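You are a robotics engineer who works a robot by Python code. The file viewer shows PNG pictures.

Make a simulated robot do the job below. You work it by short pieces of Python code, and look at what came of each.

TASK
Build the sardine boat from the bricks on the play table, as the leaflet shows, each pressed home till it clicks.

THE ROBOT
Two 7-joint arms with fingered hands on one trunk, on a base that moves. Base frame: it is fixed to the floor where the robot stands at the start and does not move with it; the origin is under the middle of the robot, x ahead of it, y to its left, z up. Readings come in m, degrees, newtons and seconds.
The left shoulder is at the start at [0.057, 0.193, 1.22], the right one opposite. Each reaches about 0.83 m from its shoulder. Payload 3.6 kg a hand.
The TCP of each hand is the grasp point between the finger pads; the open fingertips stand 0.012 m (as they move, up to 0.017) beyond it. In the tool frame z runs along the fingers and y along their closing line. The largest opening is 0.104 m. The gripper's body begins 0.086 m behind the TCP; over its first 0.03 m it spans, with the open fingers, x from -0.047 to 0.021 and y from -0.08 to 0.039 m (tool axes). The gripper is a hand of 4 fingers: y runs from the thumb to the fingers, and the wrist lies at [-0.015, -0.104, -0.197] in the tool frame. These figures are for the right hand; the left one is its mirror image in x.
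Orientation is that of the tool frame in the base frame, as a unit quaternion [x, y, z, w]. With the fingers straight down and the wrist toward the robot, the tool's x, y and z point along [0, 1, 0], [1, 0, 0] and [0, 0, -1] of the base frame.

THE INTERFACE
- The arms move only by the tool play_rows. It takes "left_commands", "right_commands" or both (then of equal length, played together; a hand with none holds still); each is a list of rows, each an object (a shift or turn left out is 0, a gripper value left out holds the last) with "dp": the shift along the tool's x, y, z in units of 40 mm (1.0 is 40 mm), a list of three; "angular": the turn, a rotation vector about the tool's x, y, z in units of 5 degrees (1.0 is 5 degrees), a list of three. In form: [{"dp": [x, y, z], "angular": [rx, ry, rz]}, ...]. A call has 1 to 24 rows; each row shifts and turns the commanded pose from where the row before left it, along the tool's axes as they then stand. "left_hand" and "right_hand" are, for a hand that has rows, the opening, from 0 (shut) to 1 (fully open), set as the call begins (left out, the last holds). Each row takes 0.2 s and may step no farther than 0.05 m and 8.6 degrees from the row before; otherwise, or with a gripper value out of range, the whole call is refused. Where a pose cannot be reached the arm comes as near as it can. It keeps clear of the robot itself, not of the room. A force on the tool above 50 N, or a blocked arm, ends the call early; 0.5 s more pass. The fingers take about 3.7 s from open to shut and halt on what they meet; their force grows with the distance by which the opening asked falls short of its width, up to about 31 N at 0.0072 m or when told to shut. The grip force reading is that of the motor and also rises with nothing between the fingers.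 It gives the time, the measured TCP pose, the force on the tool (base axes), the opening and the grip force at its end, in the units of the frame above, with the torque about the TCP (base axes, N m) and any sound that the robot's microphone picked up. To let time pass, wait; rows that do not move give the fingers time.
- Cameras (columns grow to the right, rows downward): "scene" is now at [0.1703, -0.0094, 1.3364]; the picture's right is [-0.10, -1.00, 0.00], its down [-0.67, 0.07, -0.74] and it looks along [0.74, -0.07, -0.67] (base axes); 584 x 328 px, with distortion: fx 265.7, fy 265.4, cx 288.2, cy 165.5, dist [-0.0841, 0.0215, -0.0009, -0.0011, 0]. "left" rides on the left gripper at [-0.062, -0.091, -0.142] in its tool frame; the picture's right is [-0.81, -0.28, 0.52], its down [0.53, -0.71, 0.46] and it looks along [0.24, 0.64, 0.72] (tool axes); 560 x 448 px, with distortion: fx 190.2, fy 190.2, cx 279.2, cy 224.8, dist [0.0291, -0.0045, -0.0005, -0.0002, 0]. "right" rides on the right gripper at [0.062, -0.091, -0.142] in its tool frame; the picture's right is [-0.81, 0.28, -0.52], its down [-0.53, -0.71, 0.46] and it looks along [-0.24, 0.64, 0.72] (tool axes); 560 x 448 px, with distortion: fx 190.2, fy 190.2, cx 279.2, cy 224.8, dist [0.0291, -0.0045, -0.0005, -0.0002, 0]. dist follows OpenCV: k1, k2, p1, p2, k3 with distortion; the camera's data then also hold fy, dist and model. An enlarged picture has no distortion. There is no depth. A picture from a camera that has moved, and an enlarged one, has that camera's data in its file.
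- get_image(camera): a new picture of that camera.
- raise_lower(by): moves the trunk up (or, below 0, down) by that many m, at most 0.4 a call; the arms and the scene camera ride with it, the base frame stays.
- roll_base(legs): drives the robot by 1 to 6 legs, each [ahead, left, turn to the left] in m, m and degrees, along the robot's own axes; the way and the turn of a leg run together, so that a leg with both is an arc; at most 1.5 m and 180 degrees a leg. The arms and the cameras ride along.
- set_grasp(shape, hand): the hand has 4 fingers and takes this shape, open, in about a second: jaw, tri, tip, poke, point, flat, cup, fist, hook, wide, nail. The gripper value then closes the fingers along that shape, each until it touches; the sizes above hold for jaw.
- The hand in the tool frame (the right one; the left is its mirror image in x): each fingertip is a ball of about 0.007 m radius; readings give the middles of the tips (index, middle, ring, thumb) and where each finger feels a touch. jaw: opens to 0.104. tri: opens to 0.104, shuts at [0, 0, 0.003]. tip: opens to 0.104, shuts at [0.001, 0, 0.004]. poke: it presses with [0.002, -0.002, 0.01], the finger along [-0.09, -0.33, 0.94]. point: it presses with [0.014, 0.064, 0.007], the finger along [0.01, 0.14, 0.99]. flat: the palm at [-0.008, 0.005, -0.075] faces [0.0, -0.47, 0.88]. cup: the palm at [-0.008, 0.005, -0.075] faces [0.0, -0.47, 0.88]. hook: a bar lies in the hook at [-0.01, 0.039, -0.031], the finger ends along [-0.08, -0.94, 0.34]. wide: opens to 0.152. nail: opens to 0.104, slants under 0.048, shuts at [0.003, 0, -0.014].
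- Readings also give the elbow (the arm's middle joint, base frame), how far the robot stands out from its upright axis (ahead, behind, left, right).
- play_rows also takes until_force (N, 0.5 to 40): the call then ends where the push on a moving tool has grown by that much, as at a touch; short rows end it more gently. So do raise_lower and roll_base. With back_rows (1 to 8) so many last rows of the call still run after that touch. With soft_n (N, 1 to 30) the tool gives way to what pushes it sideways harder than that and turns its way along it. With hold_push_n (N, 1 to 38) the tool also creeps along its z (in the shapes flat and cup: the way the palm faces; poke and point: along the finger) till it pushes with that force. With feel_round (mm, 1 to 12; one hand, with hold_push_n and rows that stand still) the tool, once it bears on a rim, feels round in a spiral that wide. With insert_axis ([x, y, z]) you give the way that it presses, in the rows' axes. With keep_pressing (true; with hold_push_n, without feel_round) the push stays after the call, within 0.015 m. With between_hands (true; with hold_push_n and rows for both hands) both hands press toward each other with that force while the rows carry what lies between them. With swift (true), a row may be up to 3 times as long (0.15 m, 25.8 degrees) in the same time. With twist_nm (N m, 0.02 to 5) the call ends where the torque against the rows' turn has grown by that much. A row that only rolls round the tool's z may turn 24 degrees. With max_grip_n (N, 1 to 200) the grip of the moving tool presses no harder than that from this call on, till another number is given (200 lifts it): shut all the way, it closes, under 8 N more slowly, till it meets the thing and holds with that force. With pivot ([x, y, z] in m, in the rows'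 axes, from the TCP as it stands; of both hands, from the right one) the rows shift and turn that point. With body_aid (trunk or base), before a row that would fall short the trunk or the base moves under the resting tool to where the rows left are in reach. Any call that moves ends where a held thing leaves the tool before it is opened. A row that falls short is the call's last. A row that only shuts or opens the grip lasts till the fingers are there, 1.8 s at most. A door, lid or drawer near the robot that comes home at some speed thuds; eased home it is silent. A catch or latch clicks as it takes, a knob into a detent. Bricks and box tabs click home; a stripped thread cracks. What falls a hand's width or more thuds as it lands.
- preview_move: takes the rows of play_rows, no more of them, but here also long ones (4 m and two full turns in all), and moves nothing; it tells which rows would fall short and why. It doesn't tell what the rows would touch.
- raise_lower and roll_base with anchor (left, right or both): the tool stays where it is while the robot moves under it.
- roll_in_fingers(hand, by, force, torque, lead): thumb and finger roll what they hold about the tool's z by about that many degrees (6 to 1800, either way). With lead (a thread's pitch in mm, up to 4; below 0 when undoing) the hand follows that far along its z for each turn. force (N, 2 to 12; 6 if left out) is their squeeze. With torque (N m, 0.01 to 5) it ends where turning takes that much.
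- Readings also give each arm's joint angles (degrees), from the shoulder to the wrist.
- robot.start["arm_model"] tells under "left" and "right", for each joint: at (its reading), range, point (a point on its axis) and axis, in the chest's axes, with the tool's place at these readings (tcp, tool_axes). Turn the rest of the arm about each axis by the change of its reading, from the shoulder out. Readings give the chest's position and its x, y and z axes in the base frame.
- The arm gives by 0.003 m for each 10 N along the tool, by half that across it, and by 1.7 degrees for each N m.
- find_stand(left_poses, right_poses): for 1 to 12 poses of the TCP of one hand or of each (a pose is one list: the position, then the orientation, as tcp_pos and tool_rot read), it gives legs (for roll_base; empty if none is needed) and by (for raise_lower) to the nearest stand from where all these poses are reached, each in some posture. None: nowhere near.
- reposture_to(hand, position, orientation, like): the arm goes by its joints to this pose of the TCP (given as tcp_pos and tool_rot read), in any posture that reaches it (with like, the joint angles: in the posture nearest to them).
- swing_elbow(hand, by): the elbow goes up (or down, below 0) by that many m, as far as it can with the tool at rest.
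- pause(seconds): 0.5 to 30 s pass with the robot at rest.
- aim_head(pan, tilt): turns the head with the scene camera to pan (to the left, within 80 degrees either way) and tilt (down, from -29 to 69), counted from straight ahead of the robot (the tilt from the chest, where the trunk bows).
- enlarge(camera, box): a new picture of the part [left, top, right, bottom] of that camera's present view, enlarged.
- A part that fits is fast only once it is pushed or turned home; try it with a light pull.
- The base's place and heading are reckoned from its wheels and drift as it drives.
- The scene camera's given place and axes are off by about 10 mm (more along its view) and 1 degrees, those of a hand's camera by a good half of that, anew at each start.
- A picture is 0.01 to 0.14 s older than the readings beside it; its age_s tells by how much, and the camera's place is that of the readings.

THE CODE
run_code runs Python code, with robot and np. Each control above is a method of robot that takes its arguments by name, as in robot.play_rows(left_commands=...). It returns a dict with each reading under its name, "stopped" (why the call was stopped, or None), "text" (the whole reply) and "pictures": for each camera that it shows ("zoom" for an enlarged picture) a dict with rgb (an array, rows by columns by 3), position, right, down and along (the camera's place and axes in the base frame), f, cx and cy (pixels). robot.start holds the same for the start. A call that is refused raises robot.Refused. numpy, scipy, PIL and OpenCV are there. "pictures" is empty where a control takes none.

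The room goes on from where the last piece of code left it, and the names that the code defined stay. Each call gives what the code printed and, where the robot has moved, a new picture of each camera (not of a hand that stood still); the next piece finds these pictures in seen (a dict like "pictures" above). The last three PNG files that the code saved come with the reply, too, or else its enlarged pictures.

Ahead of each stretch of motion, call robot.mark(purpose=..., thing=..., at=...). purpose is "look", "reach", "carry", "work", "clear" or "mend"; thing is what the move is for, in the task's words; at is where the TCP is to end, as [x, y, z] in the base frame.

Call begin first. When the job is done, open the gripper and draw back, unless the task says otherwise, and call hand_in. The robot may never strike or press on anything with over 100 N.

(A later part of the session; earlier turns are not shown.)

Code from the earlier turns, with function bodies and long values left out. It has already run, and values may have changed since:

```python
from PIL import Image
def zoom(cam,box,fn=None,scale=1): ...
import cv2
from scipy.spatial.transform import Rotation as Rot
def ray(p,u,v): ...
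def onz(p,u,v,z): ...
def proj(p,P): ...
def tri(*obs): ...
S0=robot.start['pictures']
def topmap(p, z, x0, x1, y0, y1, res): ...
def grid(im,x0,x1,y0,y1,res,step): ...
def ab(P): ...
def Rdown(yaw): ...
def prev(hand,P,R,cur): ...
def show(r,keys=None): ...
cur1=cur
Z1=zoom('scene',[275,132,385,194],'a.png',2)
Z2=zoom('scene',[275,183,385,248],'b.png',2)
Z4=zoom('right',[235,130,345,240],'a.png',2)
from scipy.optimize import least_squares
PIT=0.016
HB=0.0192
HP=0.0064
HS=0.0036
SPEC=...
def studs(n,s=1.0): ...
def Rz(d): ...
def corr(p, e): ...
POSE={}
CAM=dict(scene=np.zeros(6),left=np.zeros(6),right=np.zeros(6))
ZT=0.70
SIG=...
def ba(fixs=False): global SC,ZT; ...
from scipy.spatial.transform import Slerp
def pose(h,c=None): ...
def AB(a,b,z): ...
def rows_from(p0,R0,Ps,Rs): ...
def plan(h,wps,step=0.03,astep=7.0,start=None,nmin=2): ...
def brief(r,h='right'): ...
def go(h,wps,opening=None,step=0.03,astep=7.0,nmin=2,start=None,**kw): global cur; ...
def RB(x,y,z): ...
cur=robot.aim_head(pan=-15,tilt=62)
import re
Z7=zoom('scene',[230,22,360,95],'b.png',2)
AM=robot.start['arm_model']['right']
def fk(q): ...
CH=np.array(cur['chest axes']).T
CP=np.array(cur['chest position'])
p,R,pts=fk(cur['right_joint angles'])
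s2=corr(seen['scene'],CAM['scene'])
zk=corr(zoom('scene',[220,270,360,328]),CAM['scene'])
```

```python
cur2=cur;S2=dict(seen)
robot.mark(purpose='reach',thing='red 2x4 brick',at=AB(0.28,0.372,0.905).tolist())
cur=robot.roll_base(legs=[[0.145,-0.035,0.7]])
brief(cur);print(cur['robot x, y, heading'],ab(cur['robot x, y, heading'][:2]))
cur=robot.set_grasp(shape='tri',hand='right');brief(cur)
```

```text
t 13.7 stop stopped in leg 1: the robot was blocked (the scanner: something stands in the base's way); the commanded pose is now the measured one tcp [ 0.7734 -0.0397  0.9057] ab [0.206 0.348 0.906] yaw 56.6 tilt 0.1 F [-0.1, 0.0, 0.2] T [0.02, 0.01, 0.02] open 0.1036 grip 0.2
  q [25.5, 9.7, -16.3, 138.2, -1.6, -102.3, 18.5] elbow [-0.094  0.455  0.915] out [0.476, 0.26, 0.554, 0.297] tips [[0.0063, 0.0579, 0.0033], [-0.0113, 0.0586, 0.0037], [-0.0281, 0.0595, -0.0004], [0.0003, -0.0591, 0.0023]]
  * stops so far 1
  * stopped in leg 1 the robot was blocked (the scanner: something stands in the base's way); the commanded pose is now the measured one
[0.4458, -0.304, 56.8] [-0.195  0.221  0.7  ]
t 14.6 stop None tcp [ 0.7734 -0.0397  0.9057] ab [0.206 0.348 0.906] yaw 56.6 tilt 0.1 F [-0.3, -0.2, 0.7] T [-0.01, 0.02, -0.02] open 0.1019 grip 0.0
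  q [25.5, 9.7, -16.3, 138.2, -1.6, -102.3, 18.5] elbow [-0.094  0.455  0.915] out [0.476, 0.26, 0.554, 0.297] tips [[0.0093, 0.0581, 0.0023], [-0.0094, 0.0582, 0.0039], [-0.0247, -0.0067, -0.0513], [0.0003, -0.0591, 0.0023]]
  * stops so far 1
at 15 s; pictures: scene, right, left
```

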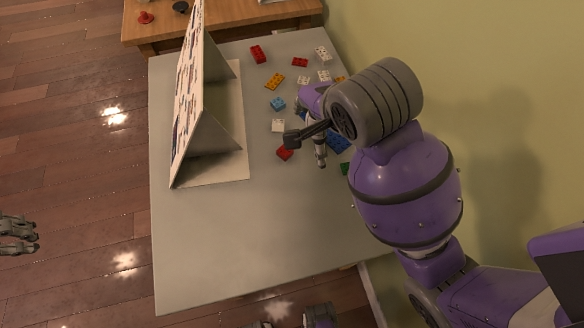

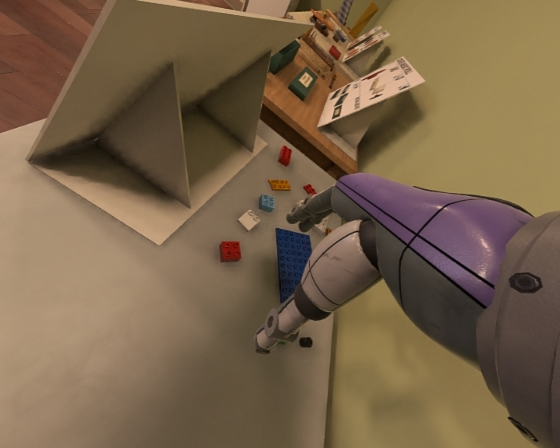

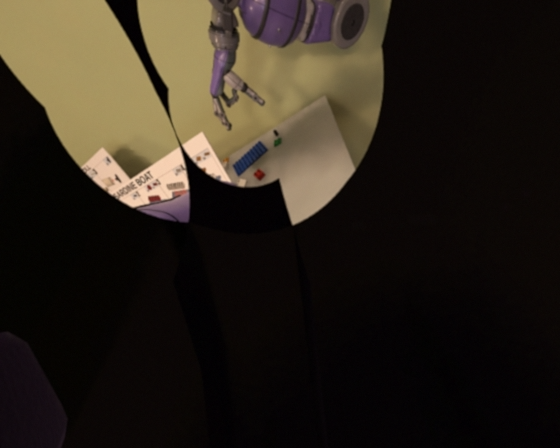

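```python
cur3=cur;S3=dict(seen)
Z8=zoom('right',[205,140,335,275]);Z9=zoom('right',[255,220,345,355])
tgt=AB(0.43,0.39,0.87);wps=[(tgt,Rdown(60))]
rows,_,_=plan('right',wps);pv=robot.preview_move(right_commands=rows);print(pv['text'])
if 'every row is in reach' in pv['text']:
    robot.mark(purpose='reach',thing='red 2x4 brick',at=tgt.tolist())
    go('right',wps,opening=0.8)
```

```text
every row is in reach
right fingertips at the last pose, as now bent (base frame): [[0.952, 0.179, 0.868], [0.968, 0.171, 0.867], [0.949, 0.106, 0.923], [0.901, 0.073, 0.869]]
t 16.9 stop None tcp [0.9321 0.1226 0.8691] ab [0.429 0.392 0.869] yaw 59.9 tilt 0.3 F [-0.5, 0.4, -0.6] T [-0.01, -0.02, 0.0] open 0.0851 grip 0.0
  q [57.1, 13.5, -16.7, 83.3, 14.2, -76.2, 11.8] elbow [0.056 0.475 0.981] out [0.697, 0.26, 0.554, 0.322] tips [[0.0098, 0.0494, 0.0036], [-0.0081, 0.0478, 0.0039], [-0.0252, -0.0067, -0.0544], [-0.0003, -0.0487, 0.0027]]
  * right joints allow a turn about the tool's z of [100.0, -80.0]
  * stops so far 1
at 17 s; pictures: scene, right, 078_zoom.png, 079_zoom.png
```

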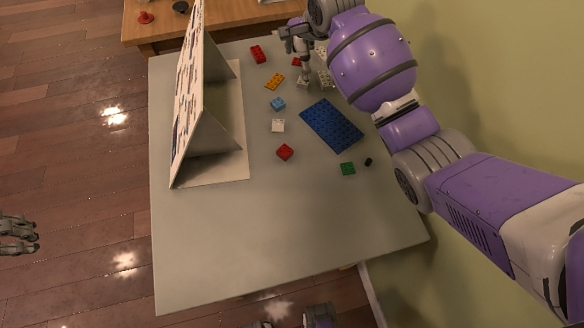

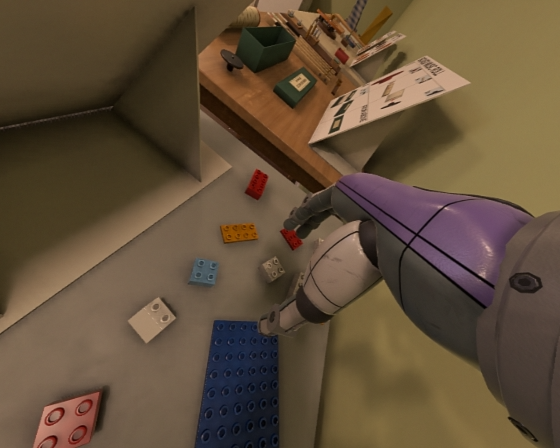

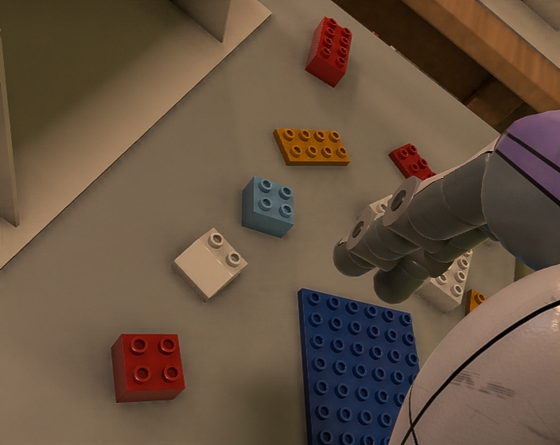

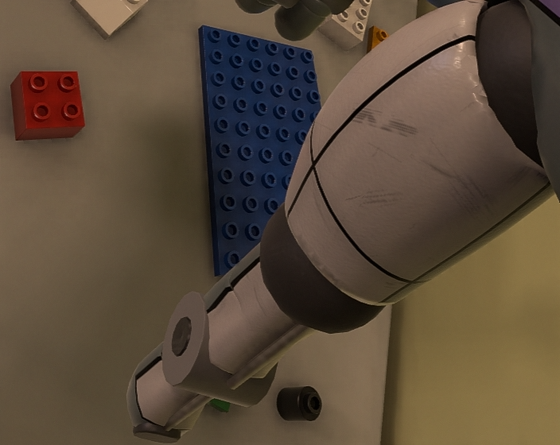

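```python
cur4=cur;S4=dict(seen)
ZA=zoom('scene',[270,95,385,180],'a.png',2);ZB=zoom('scene',[235,40,345,102]);ZB2=zoom('scene',[260,95,365,154]);ZB3=zoom('scene',[290,128,385,182])
ZC=zoom('right',[185,160,310,290],'b.png',2);ZD=zoom('right',[120,250,240,350]);ZE=zoom('right',[170,310,310,447],'c.png',2);ZF=zoom('right',[20,375,120,447])
from scipy.ndimage import map_coordinates,gaussian_filter
G=dict(ro=0.0048,ri=0.003,hs=0.0036,gap=0.0001,hb=HB,hp=HP,lip=0.0036)
def height(n): return G['hb'] if SPEC[n][2]==HB else G['hp']
def edges(n):
    nx,ny,_=SPEC[n];h=height(n);X=nx*PIT/2-G['gap'];Y=ny*PIT/2-G['gap'];P=[];T=[];K=[]
    def seg(a,b,m,k):
        a=np.array(a);b=np.array(b);s=(np.arange(m)+1)/(m+1)
        P.extend(a+s[:,None]*(b-a));T.extend([(b-a)/np.linalg.norm(b-a)]*m);K.extend([k]*m)
    def circ(x,y,z,r,k,m=16):
        t=np.arange(m)*2*np.pi/m
        P.extend(np.c_[x+r*np.cos(t),y+r*np.sin(t),np.full(m,z)]);T.extend(np.c_[-np.sin(t),np.cos(t),0*t]);K.extend([k]*m)
    mv=10 if SPEC[n][2]==HB else 3
    if n=='black':
        circ(0,0,h,X,0,32);circ(0,0,0,X,1,32)
    elif n=='slope':
        for s in(-1,1):
            seg([0,s*Y,h],[X,s*Y,h],10,0);seg([0,s*Y,h],[-X,s*Y,G['lip']],12,0);seg([-X,s*Y,0],[X,s*Y,0],20,1);seg([X,s*Y,0],[X,s*Y,h],10,0);seg([s*X,-Y,0],[s*X,Y,0],20,1)
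        seg([X,-Y,h],[X,Y,h],20,0);seg([0,-Y,h],[0,Y,h],20,0);seg([-X,-Y,G['lip']],[-X,Y,G['lip']],20,0)
    else:
        for s in(-1,1):
            for z,k in((h,0),(0,1)):
                seg([-X,s*Y,z],[X,s*Y,z],10*nx,k);seg([s*X,-Y,z],[s*X,Y,z],10*ny,k)
            for t in(-1,1):seg([s*X,t*Y,0],[s*X,t*Y,h],mv,0)
    for x,y,_ in studs(n):
        circ(x,y,h+G['hs'],G['ro'],2);circ(x,y,h+G['hs'],G['ri'],3,12)
    return np.array(P),np.array(T),np.array(K)
def hidden(n,P,c):
    # P points and camera c in the frame of piece n
    nx,ny,_=SPEC[n];h=height(n);e=0.00012;X=nx*PIT/2-G['gap'];Y=ny*PIT/2-G['gap'];D=c-P
    def cyl(x,y,r,z0,z1):
        t0=np.maximum((z0-P[:,2])/D[:,2],0);t1=(z1-P[:,2])/D[:,2];Q=P[:,:2]-[x,y]
        t=np.clip(-(Q*D[:,:2]).sum(1)/(D[:,:2]**2).sum(1),t0,np.maximum(t1,t0))
        return (t1>t0)&(np.linalg.norm(Q+t[:,None]*D[:,:2],axis=1)<r)
    if n=='black':hid=cyl(0,0,X-e,e,h-e)
    else:
        pl=[([1,0,0],X),([-1,0,0],X),([0,1,0],Y),([0,-1,0],Y),([0,0,1],h),([0,0,-1],0)]
        if n=='slope':
            v=np.array([-(h-G['lip']),0,X]);v/=np.linalg.norm(v);pl.append((v,v[2]*h))
        t0=np.zeros(len(P));t1=np.ones(len(P))
        for v,d in pl:
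            den=D@v+1e-12;t=(d-e-P@v)/den
            t0=np.where(den<0,np.maximum(t0,t),t0);t1=np.where(den>0,np.minimum(t1,t),t1)
        hid=t1>t0
    for x,y,_ in studs(n):hid|=cyl(x,y,G['ro'],h,h+G['hs']-e)
    return hid
def vis(n,T,p,others=(),mask=None):
    P,Tn,K=edges(n);t,R=T;W=R.apply(P)+t
    ok=~hidden(n,P,R.inv().apply(p['position']-t))
    for m,(t2,R2) in others:
        if m!=n:ok&=~hidden(m,R2.inv().apply(W-t2),R2.inv().apply(p['position']-t2))
    uv=proj(p,W);h,w=p['rgb'].shape[:2]
    ok&=(uv[:,0]>5)&(uv[:,0]<w-6)&(uv[:,1]>5)&(uv[:,1]<h-6)&((W-p['position'])@p['along']>0.02)
    mask=p.get('mask') if mask is None else mask
    if mask is not None:
        ii=np.clip(np.round(uv).astype(int),0,[w-1,h-1]);ok&=mask[ii[:,1],ii[:,0]]
    return np.where(ok)[0]
def find(n,T,p,ix,k):
    P,Tn,K=edges(n);t,R=T
    if len(ix)==0:return ix,np.zeros((0,2)),np.zeros((0,2)),np.zeros(0)
    W=R.apply(P[ix])+t;uv=proj(p,W);d=proj(p,W+R.apply(Tn[ix])*1e-4)-uv;d/=np.linalg.norm(d,axis=1)[:,None];nr=np.c_[-d[:,1],d[:,0]]
    im=gaussian_filter(np.log(p['rgb'].astype(float)+20),(.7,.7,0))
    s=np.arange(-k-.5,k+.51,.25);pr=0
    for o in(-1,0,1):
        Q=uv[:,None]+s[None,:,None]*nr[:,None]+o*d[:,None]
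        pr=pr+np.stack([map_coordinates(im[...,c],[Q[...,1],Q[...,0]],order=1,mode='nearest') for c in range(3)],-1)/3
    g=np.linalg.norm(pr[:,4:]-pr[:,:-4],axis=2);s=s[2:-2]
    pk=np.zeros_like(g,bool);pk[:,1:-1]=(g[:,1:-1]>=g[:,2:])&(g[:,1:-1]>=g[:,:-2])
    sc_=g*pk*np.exp(-.5*(s/k)**2);j=sc_.argmax(1);a=np.arange(len(j));gm=g[a,j];ok=(sc_[a,j]>0)&(gm>0.035)
    j=np.clip(j,1,len(s)-2);off=.25*.5*(g[a,j-1]-g[a,j+1])/np.minimum(g[a,j-1]-2*g[a,j]+g[a,j+1],-1e-9)
    w=np.clip(gm/0.12,0,1)*np.array([1,.8,.7,.7])[K[ix]]
    return ix[ok],(uv+(s[j]+np.clip(off,-.2,.2))[:,None]*nr)[ok],nr[ok],w[ok]
def overlay(p,items,fn=None,sc=2):
    im=np.array(Image.fromarray(p['rgb']).resize((p['rgb'].shape[1]*sc,p['rgb'].shape[0]*sc),Image.LANCZOS))
    im=(255*(im/255.)**.75).astype(np.uint8)
    for i,(n,T) in enumerate(items):
        ix=vis(n,T,p,items)
        if len(ix)==0:continue
        for u,v in (proj(p,T[1].apply(edges(n)[0][ix])+T[0])+.5)*sc-.5:cv2.circle(im,(int(u*16),int(v*16)),14,[(0,255,0),(0,255,255),(255,255,0)][i%3],-1,cv2.LINE_AA,4)
    if fn:Image.fromarray(im).save(fn)
    return im
def TT(n): return (np.array([POSE[n][0],POSE[n][1],ZT]),Rz(POSE[n][2]))
its=[(n,TT(n)) for n in POSE]
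overlay(corr(ZA,CAM['scene']),its,'a.png');overlay(corr(ZC,CAM['right']),its,'b.png');overlay(corr(ZE,CAM['right']),its,'c.png');
```

```text
at 17 s; pictures: a.png, b.png, c.png
```

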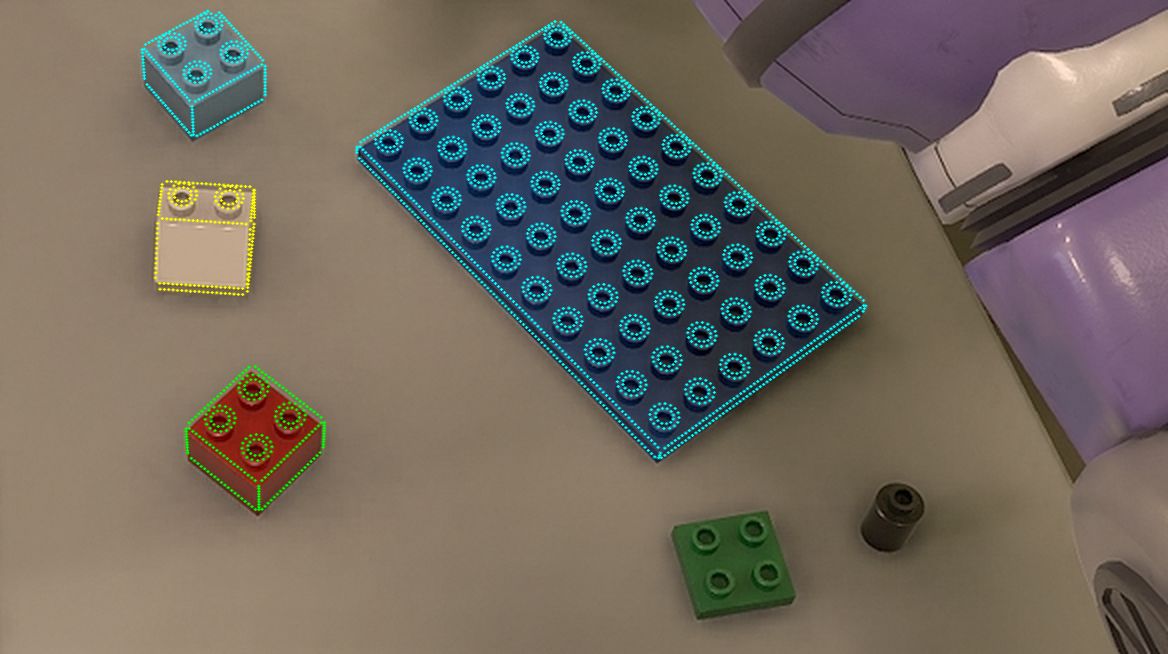

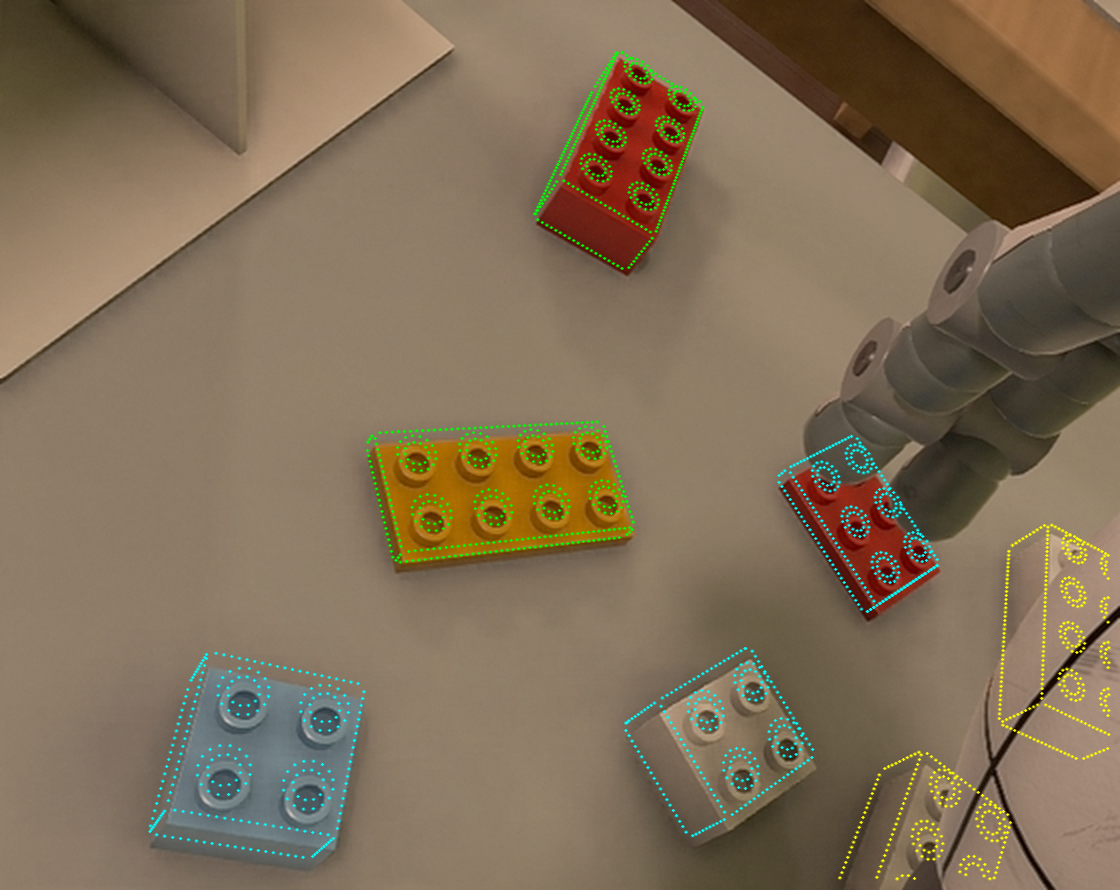

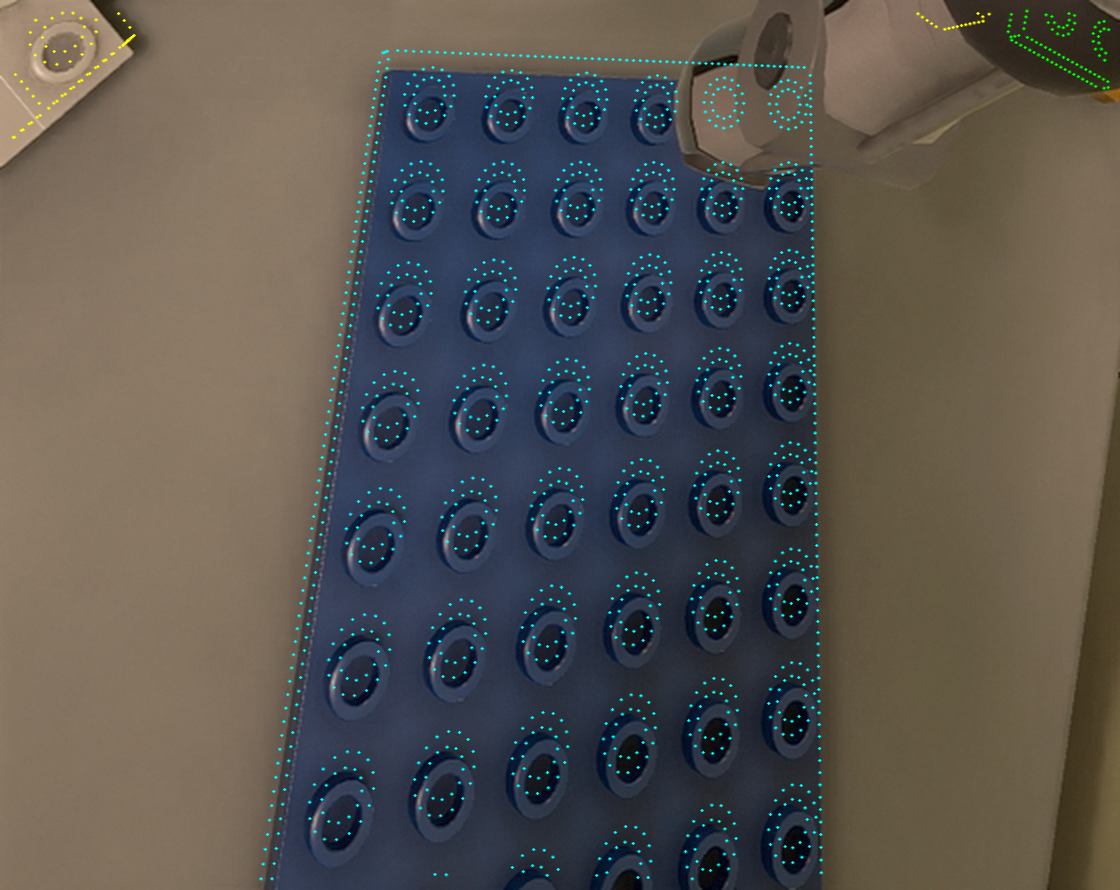

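```python
q=corr(ZA,CAM['scene'])
P=np.array([onz(q,u/2,v/2,ZT+.01) for u,v in[(705,537),(753,528),(719,581),(767,572)]]);d=P[0]+P[1]-P[2]-P[3]
POSE['green']=np.r_[P.mean(0)[:2],np.degrees(np.arctan2(d[1],d[0]))];POSE['black']=np.r_[onz(q,903/2,497/2,ZT+HB+HS)[:2],0]
def coarse(n,T,p,ix,k=12):
    P,Tn,K=edges(n);t,R=T;W=R.apply(P[ix])+t;uv=proj(p,W);d=proj(p,W+R.apply(Tn[ix])*1e-4)-uv;d/=np.linalg.norm(d,axis=1)[:,None];nr=np.c_[-d[:,1],d[:,0]]
    im=np.log(p['rgb'].astype(float)+20);gx=gaussian_filter(im,(1,1,0),order=(0,1,0));gy=gaussian_filter(im,(1,1,0),order=(1,0,0));h,w=im.shape[:2]
    best=(-1,None)
    for du in range(-k,k+1):
        for dv in range(-k,k+1):
            ii=np.clip(np.round(uv+[du,dv]).astype(int),0,[w-1,h-1])
            g=np.linalg.norm(gx[ii[:,1],ii[:,0]]*nr[:,:1]+gy[ii[:,1],ii[:,0]]*nr[:,1:],axis=1)
            s=np.minimum(g,0.12).mean()
            if s>best[0]:best=(s,np.array([du,dv]))
    return W,uv+best[1],best
VIEWS=[dict(cam='scene',cur=cur4,pics=[(ZA,['plate','blue','slope','red22','green','black']),(ZB,['red24','or24']),(ZB2,['plate','blue','slope']),(ZB3,['green','black'])]),
dict(cam='scene',cur=cur1,pics=[(Z1,['red24','red23','w24a','or24','w22','w24b','or22']),(Z2,['blue','slope','red22'])]),
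dict(cam='scene',cur=cur2,pics=[(Z7,['red24','red23','w24a','or24','w22','w24b','or22','blue'])]),
dict(cam='right',cur=cur1,pics=[(Z4,['red24','or24','red23','blue','slope','red22'])]),
dict(cam='right',cur=cur3,pics=[(Z8,['red24','or24','blue','slope','red22'])]),
dict(cam='right',cur=cur4,pics=[(ZC,['red24','or24','blue','w22']),(ZD,['blue','slope']),(ZE,['plate']),(ZF,['red22'])])]
for V in VIEWS:
    e=CAM[V['cam']].copy();O=[]
    for p,ns in V['pics']:
        for n in ns:
            q=corr(p,e);W,uv,b=coarse(n,TT(n),q,vis(n,TT(n),q),14);O.append((p,W,uv))
    f=lambda e:np.concatenate([(proj(corr(p,e),W)-uv).mean(0) for p,W,uv in O]+[(e-CAM[V['cam']])/SIG[V['cam']]])
    s=least_squares(f,e,loss='soft_l1',x_scale='jac');V['e']=s.x;print(np.round(s.fun[:-6],1))
def jointfit(ks,gk=()):
    names=[n for n in POSE if n!='plate']
    for k in ks:
        O=[]
        for vi,V in enumerate(VIEWS):
            for p,ns in V['pics']:
                q=corr(p,V['e'])
                for n in ns:O.append((vi,p,n)+find(n,TT(n),q,vis(n,TT(n),q),k))
        def f(x):
            for i,V in enumerate(VIEWS):V['e']=x[6*i:6*i+6].copy()
            o=6*len(VIEWS)
            for i,n in enumerate(names):POSE[n]=x[o+3*i:o+3*i+3].copy()
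            for i,g in enumerate(gk):G[g]=x[o+3*len(names)+i]
            E={n:TT(n)[1].apply(edges(n)[0])+TT(n)[0] for n in POSE}
            return np.concatenate([((proj(corr(p,VIEWS[vi]['e']),E[n][ix])-uv)*nr).sum(1)*w for vi,p,n,ix,uv,nr,w in O]+[[POSE['black'][2]]])
        x0=np.concatenate([V['e'] for V in VIEWS]+[POSE[n] for n in names]+[[G[g] for g in gk]])
        s=least_squares(f,x0,loss='cauchy',f_scale=max(.3,k/4),x_scale='jac',max_nfev=8);f(s.x)
        print(k,len(s.fun),np.median(np.abs(s.fun)),{g:round(G[g]*1000,2) for g in G})
import time;t0=time.time()
jointfit([4,3]);jointfit([3,2,1.5],['ro','ri','hs','gap','hb','hp','lip']);print(time.time()-t0)
for V in VIEWS:print(V['cam'],np.round(V['e'][:3]*1000,1),np.round(np.degrees(V['e'][3:]),2))
its=[(n,TT(n)) for n in POSE]
overlay(corr(ZA,VIEWS[0]['e']),its,'a.png');overlay(corr(ZD,VIEWS[5]['e']),its,'b.png');overlay(corr(ZE,VIEWS[5]['e']),its,'c.png');
```

```text
[-0.4 -1.4  0.2  0.1  0.5  0.3  0.8 -0.6  0.2  0.7  0.2  1.1 -0.   0.8
 -0.4  0.4 -0.5 -2.2 -0.2 -1.   0.3 -0.7  0.4  1.1 -0.6  0.1]
[ 0.   0.4  0.1 -0.5  0.1 -0.4  0.   0.4  0.1 -0.6 -0.9  0.4  0.2  0.5
  0.  -0.7  0.   0.2  0.   0.1]
[ 0.1 -0.  -0.3 -0.  -0.1 -0.2  0.5  0.3 -0.1  0.2  0.1  0.1  0.2  0.1
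 -0.3 -0.4]
[-0.  -0.  -0.   0.   0.   0.1 -0.   0.  -0.   0.   0.  -0. ]
[-0.1  0.3  0.1  0.   0.1 -0.1  0.  -0.3 -0.1  0.1]
[ 0.8  1.7  1.1  0.7 -0.1  0.1  0.2 -0.2 -0.2 -0.8 -0.7 -1.7 -1.3 -2.5
  0.4  1.3]
4 19800 0.46396653396633136 {'ro': 4.8, 'ri': 3.0, 'hs': 3.6, 'gap': 0.1, 'hb': 19.2, 'hp': 6.4, 'lip': 3.6}
3 19729 0.380512992533631 {'ro': 4.8, 'ri': 3.0, 'hs': 3.6, 'gap': 0.1, 'hb': 19.2, 'hp': 6.4, 'lip': 3.6}
3 19721 0.22275686082765983 {'ro': np.float64(4.42), 'ri': np.float64(2.89), 'hs': np.float64(4.02), 'gap': np.float64(0.29), 'hb': np.float64(18.9), 'hp': np.float64(5.81), 'lip': np.float64(3.39)}
2 19557 0.158538599643876 {'ro': np.float64(4.51), 'ri': np.float64(2.85), 'hs': np.float64(4.18), 'gap': np.float64(0.29), 'hb': np.float64(18.84), 'hp': np.float64(5.81), 'lip': np.float64(3.23)}
1.5 19245 0.13933686582007168 {'ro': np.float64(4.56), 'ri': np.float64(2.83), 'hs': np.float64(4.28), 'gap': np.float64(0.28), 'hb': np.float64(18.78), 'hp': np.float64(5.8), 'lip': np.float64(3.17)}
34.28851270675659
scene [ 4.8 -3.6  9. ] [-0.63 -0.07 -0.15]
scene [ 4.1 -2.2  7.2] [-0.61  0.   -0.13]
scene [ 4.6 -1.7  8.3] [-0.6  -0.02 -0.16]
right [-4.   1.4  1.6] [0.29 0.06 0.38]
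right [-4.7 -2.5  3.2] [0.2  0.18 0.35]
right [-3.9 -3.   2.9] [ 0.16 -0.03  0.46]
at 17 s; pictures: a.png, b.png, c.png
```

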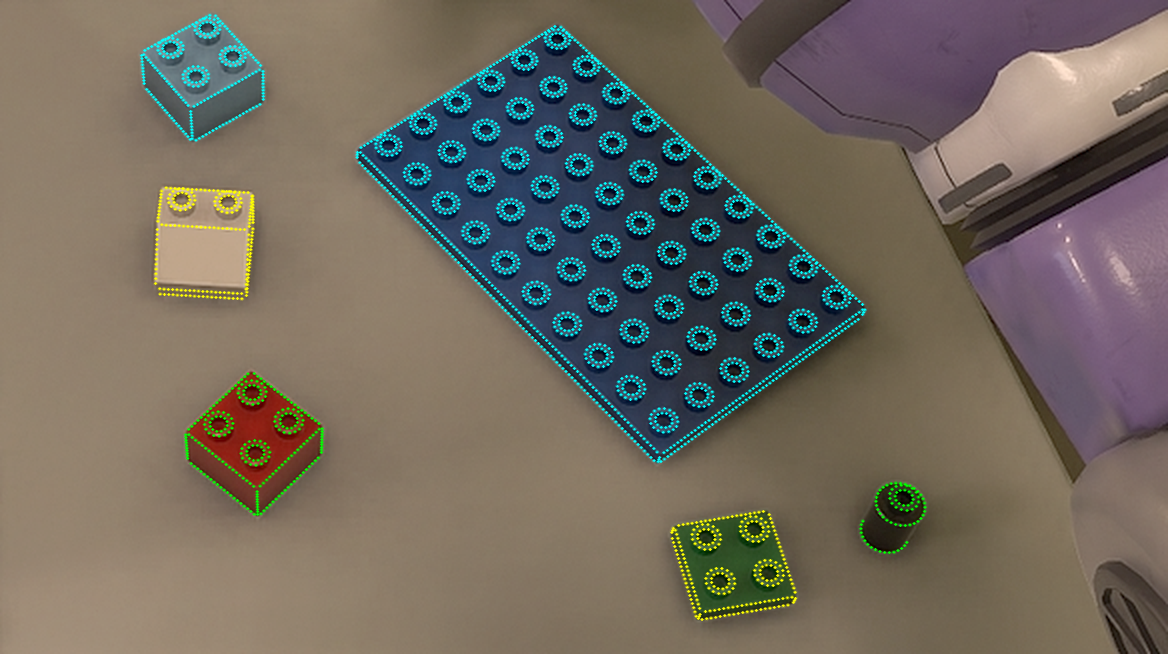

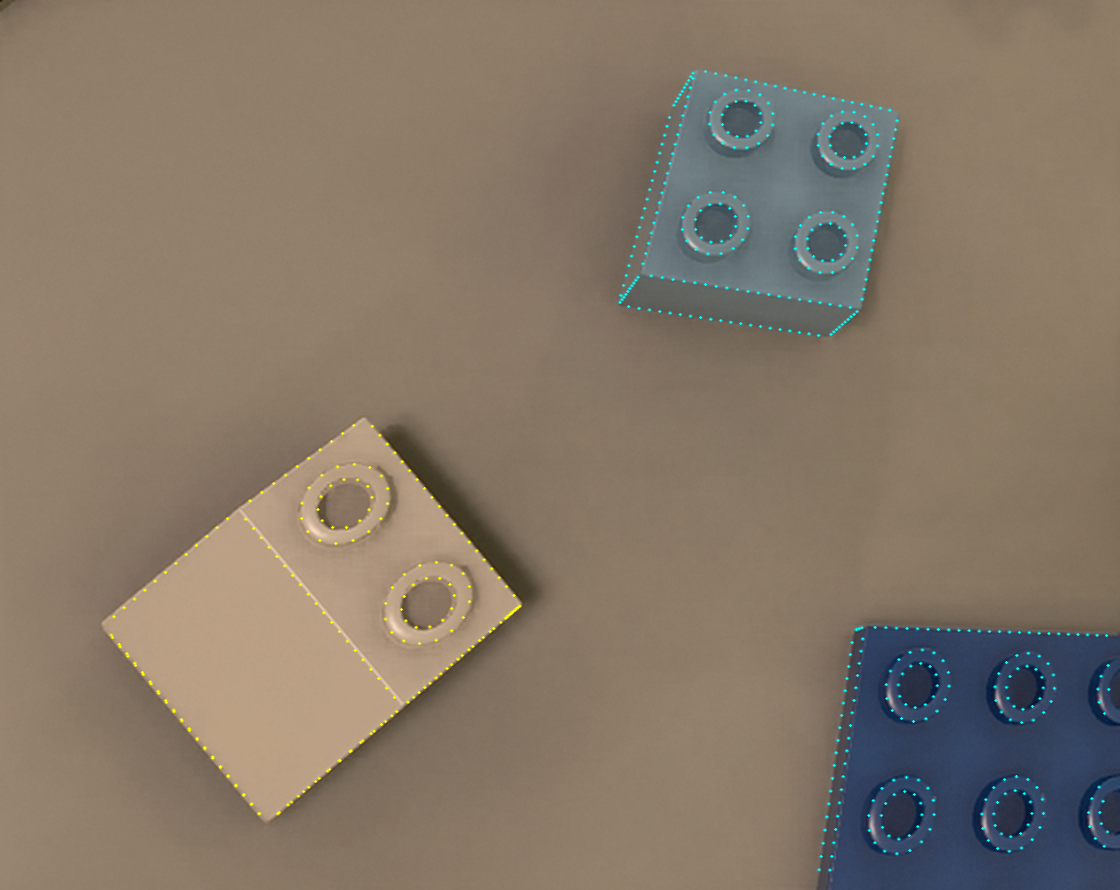

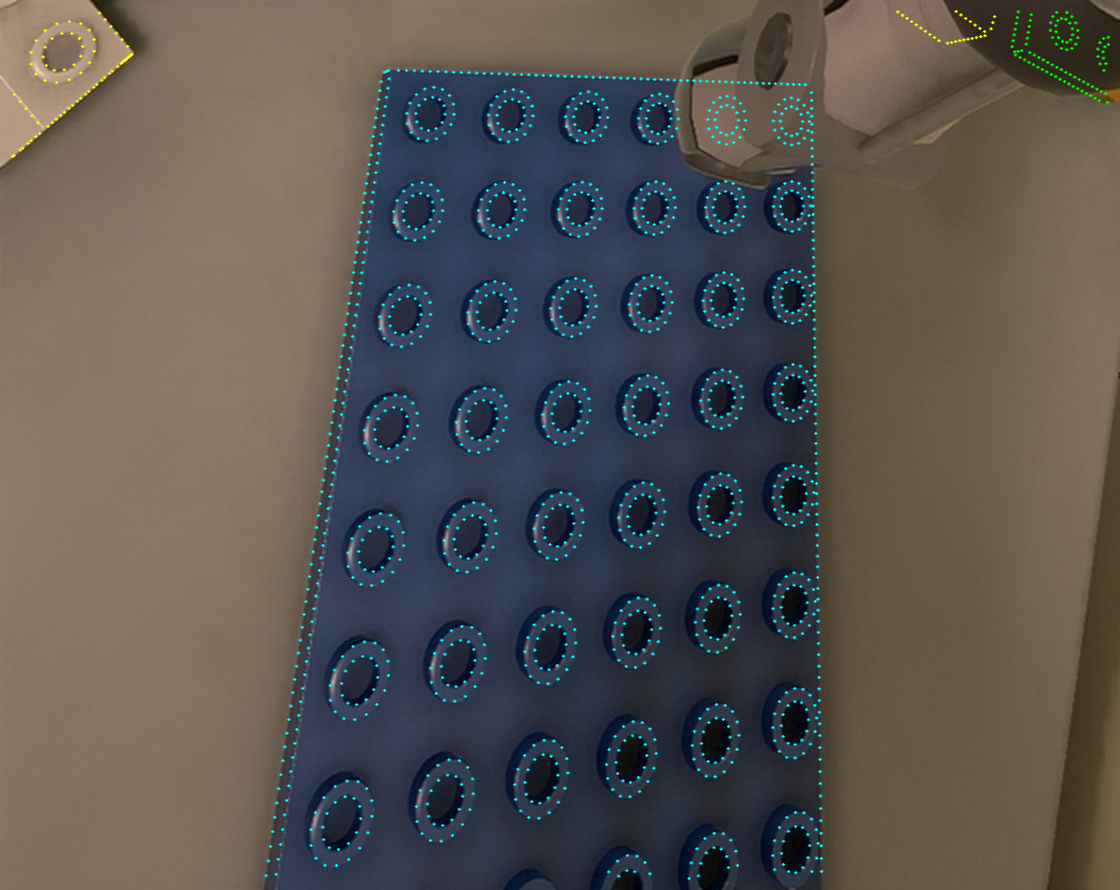

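```python
CAM['right']=np.r_[np.array([-4.,-2.8,3.])/1000,np.radians([.17,0.,.45])];CAM['scene']=np.r_[np.array([4.8,-3.6,9.])/1000,np.radians([-.63,-.07,-.15])]
robot.mark(purpose='reach',thing='red 2x4 brick',at=cur['right_tcp_pos'])
cur=robot.roll_base(legs=[[0,0,35]],anchor='right')
brief(cur);print(cur['robot x, y, heading'],ab(cur['robot x, y, heading'][:2]));show(cur,['chest','head'])
```

```text
t 22.5 stop None tcp [0.93   0.1252 0.8695] ab [0.43  0.388 0.87 ] yaw 60.1 tilt 0.3 F [0.6, -0.6, -0.1] T [0.02, -0.01, -0.02] open 0.0851 grip 0.1
  q [16.0, 34.6, 28.6, 108.2, 25.7, -78.6, 18.1] elbow [0.069 0.501 0.969] out [0.474, 0.26, 0.554, 0.555] tips [[0.0098, 0.0494, 0.0036], [-0.0081, 0.0478, 0.0039], [-0.0252, -0.0067, -0.0544], [-0.0003, -0.0487, 0.0027]]
  * stops so far 1
[0.4426, -0.2986, 91.9] [-0.192  0.215  0.7  ]
robot x, y, heading [0.4426, -0.2986, 91.9]
chest position [0.4431, -0.2636, 1.228]
chest axes [[-0.0301, 0.9184, -0.3945], [-0.9995, -0.0328, 0.0], [-0.0129, 0.3943, 0.9189]]
head pan, tilt [-15.0, 62.0]
at 22 s; pictures: scene, left
```

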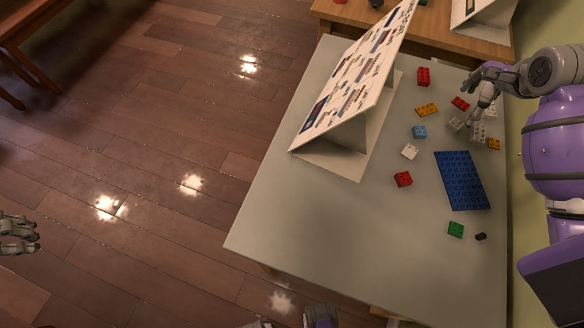

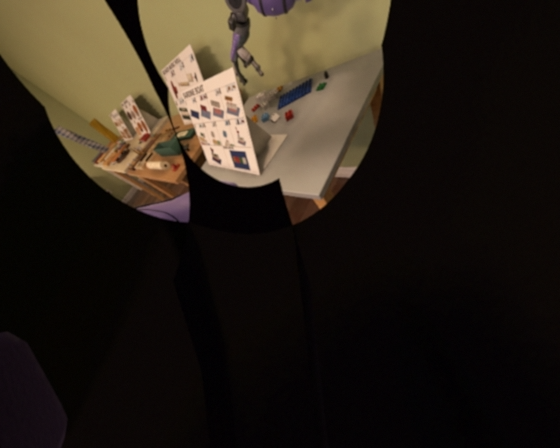

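```python
AX=np.array(AM['axis']);AX/=np.linalg.norm(AX,axis=1)[:,None];PT=np.array(AM['point']);RNG=np.array(AM['range'])
def fkj(q):
    R=np.eye(3);t=np.zeros(3);pts=[];ax=[]
    Rs=Rot.from_rotvec(AX*np.radians(np.array(q)-AM['at'])[:,None]).as_matrix()
    for i in range(7):
        pts.append(R@PT[i]+t);ax.append(R@AX[i]);t=t+R@(PT[i]-Rs[i]@PT[i]);R=R@Rs[i]
    p=R@np.array(AM['tcp'])+t;pts=np.array(pts);ax=np.array(ax)
    return p,R@np.array(AM['tool_axes']).T,pts,np.r_[np.cross(ax,p-pts).T,ax.T]
def ik(q,p,R,it=30):
    q=np.array(q,float)
    for _ in range(it):
        p0,R0,pts,J=fkj(q);e=np.r_[p-p0,Rot.from_matrix(R@R0.T).as_rotvec()]
        if np.linalg.norm(e)<1e-4:break
        dq=np.degrees(J.T@np.linalg.solve(J@J.T+1e-4*np.eye(6),e));dq*=min(1,8/np.abs(dq).max())
        q=np.clip(q+dq,RNG[:,0],RNG[:,1])
    return q,np.linalg.norm(e)
def simq(q0,q1,n=12):
    p0,R0,_,_=fkj(q0);p1,R1,_,_=fkj(q1);sl=Slerp([0,1],Rot.from_matrix([R0,R1]));q=q0
    for s in np.linspace(0,1,n)[1:]:q,_=ik(q,p0+s*(p1-p0),sl(s).as_matrix())
    return np.round(q,1),np.round(fkj(q)[2][3]-fkj(q1)[2][3],3)
print(simq(cur3['right_joint angles'],cur4['right_joint angles']),cur4['right_joint angles'])
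print(simq(cur4['right_joint angles'],cur['right_joint angles']),cur['right_joint angles'])
def sim(wps,verbose=True,**kw):
    CH=np.array(cur['chest axes']).T;CP=np.array(cur['chest position']);q=cur['right_joint angles']
    _,Ps,Rs=plan('right',wps,**kw);E=[];Wr=[];er=[]
    for p,R in zip(Ps,Rs):
        q,e=ik(q,CH.T@(p-CP),CH.T@R.as_matrix());pts=fkj(q)[2];E.append(ab(CH@pts[3]+CP));Wr.append(ab(CH@pts[5]+CP));er.append(e)
    E=np.array(E);Wr=np.array(Wr)
    if verbose:print('sim: elbow end',E[-1],'max b',E[:,1].max(),'min z',E[:,2].min(),'wrist end',Wr[-1],'b range',Wr[:,1].min(),Wr[:,1].max(),'err',round(max(er),4),'q',np.round(q))
    return E,Wr
sim([(AB(0.55,0.35,0.84),Rdown(65))])
sim([(AB(0.352,0.455,0.76),Rdown(79.5))])
sim([(AB(0.31,0.473,0.76),Rdown(-10.5))])
sim([(AB(0.282,0.32,0.74),Rdown(89.8))])
sim([(AB(0.19,0.5,0.74),Rdown(0))])
print({n:(ab(POSE[n][:2])[:2],round(POSE[n][2],1)) for n in POSE})
```

```text
(array([ 56. ,   9. , -10.9,  83.3,  10.1, -77.2,   6.8]), array([ 0.001,  0.021, -0.007])) [57.1, 13.5, -16.7, 83.3, 14.2, -76.2, 11.8]
(array([ 15.5,  35.3,  28.2, 108.2,  26.1, -78.2,  18.9]), array([-0.002, -0.003,  0.001])) [16.0, 34.6, 28.6, 108.2, 25.7, -78.6, 18.1]
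sim: elbow end [0.168 0.441 1.003] max b 0.496 min z 0.972 wrist end [0.449 0.38  1.037] b range 0.38 0.407 err 0.0 q [ 43.  38.  11.  72.  26. -65.   7.]
sim: elbow end [-0.024  0.547  0.983] max b 0.547 min z 0.969 wrist end [0.262 0.51  0.957] b range 0.419 0.51 err 0.0 q [ -6.  31.  36. 100.  49. -53. -15.]
sim: elbow end [-0.03   0.405  0.913] max b 0.497 min z 0.913 wrist end [0.256 0.383 0.957] b range 0.382 0.408 err 0.0 q [ 13.   7.  34. 109. -23. -91.  68.]
sim: elbow end [-0.054  0.521  0.963] max b 0.521 min z 0.958 wrist end [0.203 0.39  0.937] b range 0.39 0.409 err 0.0 q [ -7.  24.  18. 115.  32. -53.  -4.]
sim: elbow end [-0.169  0.406  0.943] max b 0.499 min z 0.934 wrist end [0.12  0.421 0.937] b range 0.41 0.421 err 0.0 q [ -9.  -8.  39. 124. -17. -74.  58.]
{'red24': (array([0.65 , 0.327]), np.float64(65.6)), 'red23': (array([0.589, 0.447]), np.float64(118.4)), 'w24a': (array([0.592, 0.523]), np.float64(67.6)), 'or24': (array([0.528, 0.353]), np.float64(10.2)), 'w22': (array([0.497, 0.431]), np.float64(26.0)), 'w24b': (array([0.488, 0.495]), np.float64(53.0)), 'or22': (array([0.479, 0.544]), np.float64(-30.7)), 'blue': (array([0.436, 0.34 ]), np.float64(-12.7)), 'slope': (array([0.364, 0.323]), np.float64(37.7)), 'red22': (array([0.282, 0.32 ]), np.float64(-0.3)), 'plate': (array([0.337, 0.461]), np.float64(79.5)), 'green': (array([0.202, 0.458]), np.float64(52.2)), 'black': (array([0.203, 0.512]), np.float64(0.0))}
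at 22 s; pictures: none, as the robot has not moved
```

```python
def okprev(wps,h='right',**kw):
    rows,_,_=plan(h,wps,**kw);t=robot.preview_move(**{h+'_commands':rows[:24]})['text'].split('\n')[0]
    if 'every row is in reach' not in t:print(t);return False
    return True
robot.mark(purpose='look',thing='bricks and base plate',at=cur['right_tcp_pos'])
cur=robot.aim_head(pan=-65,tilt=48)
P=np.r_[POSE['red24'][:2],ZT+0.0175]
robot.mark(purpose='reach',thing='red 2x4 brick',at=P.tolist())
cur=robot.swing_elbow(hand='right',by=-0.03);brief(cur)
wps=[(AB(0.635,0.33,0.93),Rdown(65.6))];sim(wps)
if okprev(wps):go('right',wps)
```

```text
t 24.8 stop None tcp [0.9295 0.1253 0.8692] ab [0.43  0.388 0.869] yaw 60.0 tilt 0.5 F [0.4, 0.6, -0.9] T [0.0, 0.01, 0.02] open 0.0851 grip 0.1
  q [23.0, 24.6, 34.6, 108.1, 19.5, -83.4, 6.3] elbow [0.067 0.446 0.946] out [0.474, 0.26, 0.554, 0.555] tips [[0.0098, 0.0494, 0.0036], [-0.0081, 0.0478, 0.0039], [-0.0252, -0.0067, -0.0544], [-0.0003, -0.0487, 0.0027]]
  * stops so far 1
sim: elbow end [0.247 0.37  1.09 ] max b 0.445 min z 0.948 wrist end [0.534 0.361 1.127] b range 0.361 0.408 err 0.0 q [ 75.  36.  10.  44.  16. -66.  -6.]
t 27.1 stop None tcp [0.9946 0.3279 0.9309] ab [0.635 0.331 0.931] yaw 65.5 tilt 0.3 F [0.2, -0.1, 1.1] T [-0.01, 0.01, 0.0] open 0.0851 grip 0.1
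  q [75.1, 35.4, 10.6, 44.9, 15.7, -66.7, -6.2] elbow [0.246 0.37  1.091] out [0.678, 0.26, 0.554, 0.624] tips [[0.0098, 0.0494, 0.0036], [-0.0081, 0.0478, 0.0039], [-0.0252, -0.0067, -0.0544], [-0.0003, -0.0487, 0.0027]]
  * right joints allow a turn about the tool's z of [50.0, -20.0]
  * stops so far 1
at 27 s; pictures: scene, right
```

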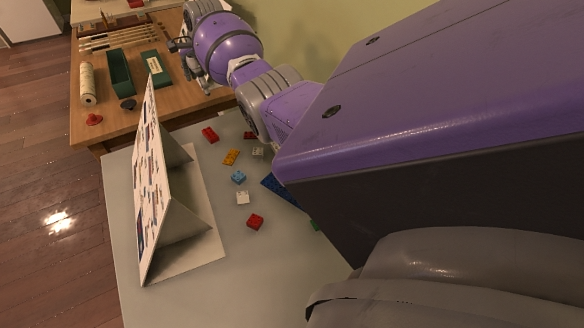

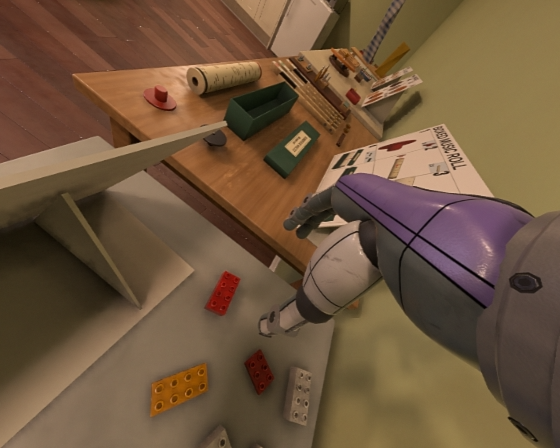

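```python
def autozoom(cam,W,margin=10,minw=95):
    p=robot.get_image(camera=cam)['pictures'][cam];uv=proj(corr(p,CAM[cam]),W);h,w=p['rgb'].shape[:2]
    c=(uv.min(0)+uv.max(0))/2;s=(uv.max(0)-uv.min(0))/2+margin;s=np.maximum(s,[minw/2,minw/2*h/w])
    return zoom(cam,[max(0,c[0]-s[0]),max(0,c[1]-s[1]),min(w-1,c[0]+s[0]),min(h-1,c[1]+s[1])])
def Wp(n,T=None):
    T=T or TT(n);return T[1].apply(edges(n)[0])+T[0]
def fitview(cam,pics,kc=14):
    e=CAM[cam].copy();O=[]
    for p,ns in pics:
        for n in ns:
            q=corr(p,e);W,uv,b=coarse(n,TT(n),q,vis(n,TT(n),q),kc);O.append((p,W,uv))
    sg=np.r_[[.003]*3,[np.radians(.2)]*3]
    e=least_squares(lambda e:np.concatenate([(proj(corr(p,e),W)-uv).mean(0) for p,W,uv in O]+[(e-CAM[cam])/sg]),e,loss='soft_l1',x_scale='jac').x
    for k in(4,3,2,1.5,1.5):
        O=[(p,n)+find(n,TT(n),corr(p,e),vis(n,TT(n),corr(p,e)),k) for p,ns in pics for n in ns];E={o[1]:Wp(o[1]) for o in O}
        s=least_squares(lambda e:np.concatenate([((proj(corr(p,e),E[n][ix])-uv)*nr).sum(1)*w for p,n,ix,uv,nr,w in O]+[(e-CAM[cam])/sg*.3]),e,loss='cauchy',f_scale=max(.3,k/4),x_scale='jac');e=s.x
    print('view',cam,np.round(e[:3]*1000,1),np.round(np.degrees(e[3:]),2),'n',len(s.fun),'med',round(np.median(np.abs(s.fun)),2))
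    return dict(cam=cam,cur=cur,pics=pics,e=e)
def look(cam,ns,**kw):
    V=fitview(cam,[(autozoom(cam,Wp(n)),[n]) for n in ns],**kw);VIEWS.append(V);return V
V=look('right',['red24','or24','red23','w24a'])
cur=robot.raise_lower(by=-0.12);brief(cur);show(cur,['chest','head','trunk','left_tcp'])
```

```text
view right [-3.3 -1.1  4. ] [0.02 0.02 0.48] n 1537 med 0.21
t 29.1 stop None tcp [0.9931 0.3287 0.8107] ab [0.635 0.329 0.811] yaw 65.4 tilt 0.3 F [-0.2, 0.2, -0.3] T [-0.03, 0.01, 0.02] open 0.0851 grip 0.0
  q [77.0, 38.3, 10.1, 55.6, 21.0, -71.4, -2.9] elbow [0.252 0.381 0.947] out [0.678, 0.278, 0.552, 0.624] tips [[0.0098, 0.0494, 0.0036], [-0.0081, 0.0478, 0.0039], [-0.0252, -0.0067, -0.0544], [-0.0003, -0.0487, 0.0027]]
  * stops so far 1
left_tcp_pos [0.0741, -0.0287, 0.8289]
trunk travel left (down, up) [-0.33, 0.206]
robot x, y, heading [0.4426, -0.2986, 91.9]
chest position [0.4426, -0.2371, 1.1091]
chest axes [[-0.0276, 0.8406, -0.5409], [-0.9995, -0.0328, -0.0001], [-0.0178, 0.5406, 0.8411]]
head pan, tilt [-65.0, 48.0]
at 29 s; pictures: scene, right, left, 101_zoom.png, 103_zoom.png, 105_zoom.png
```

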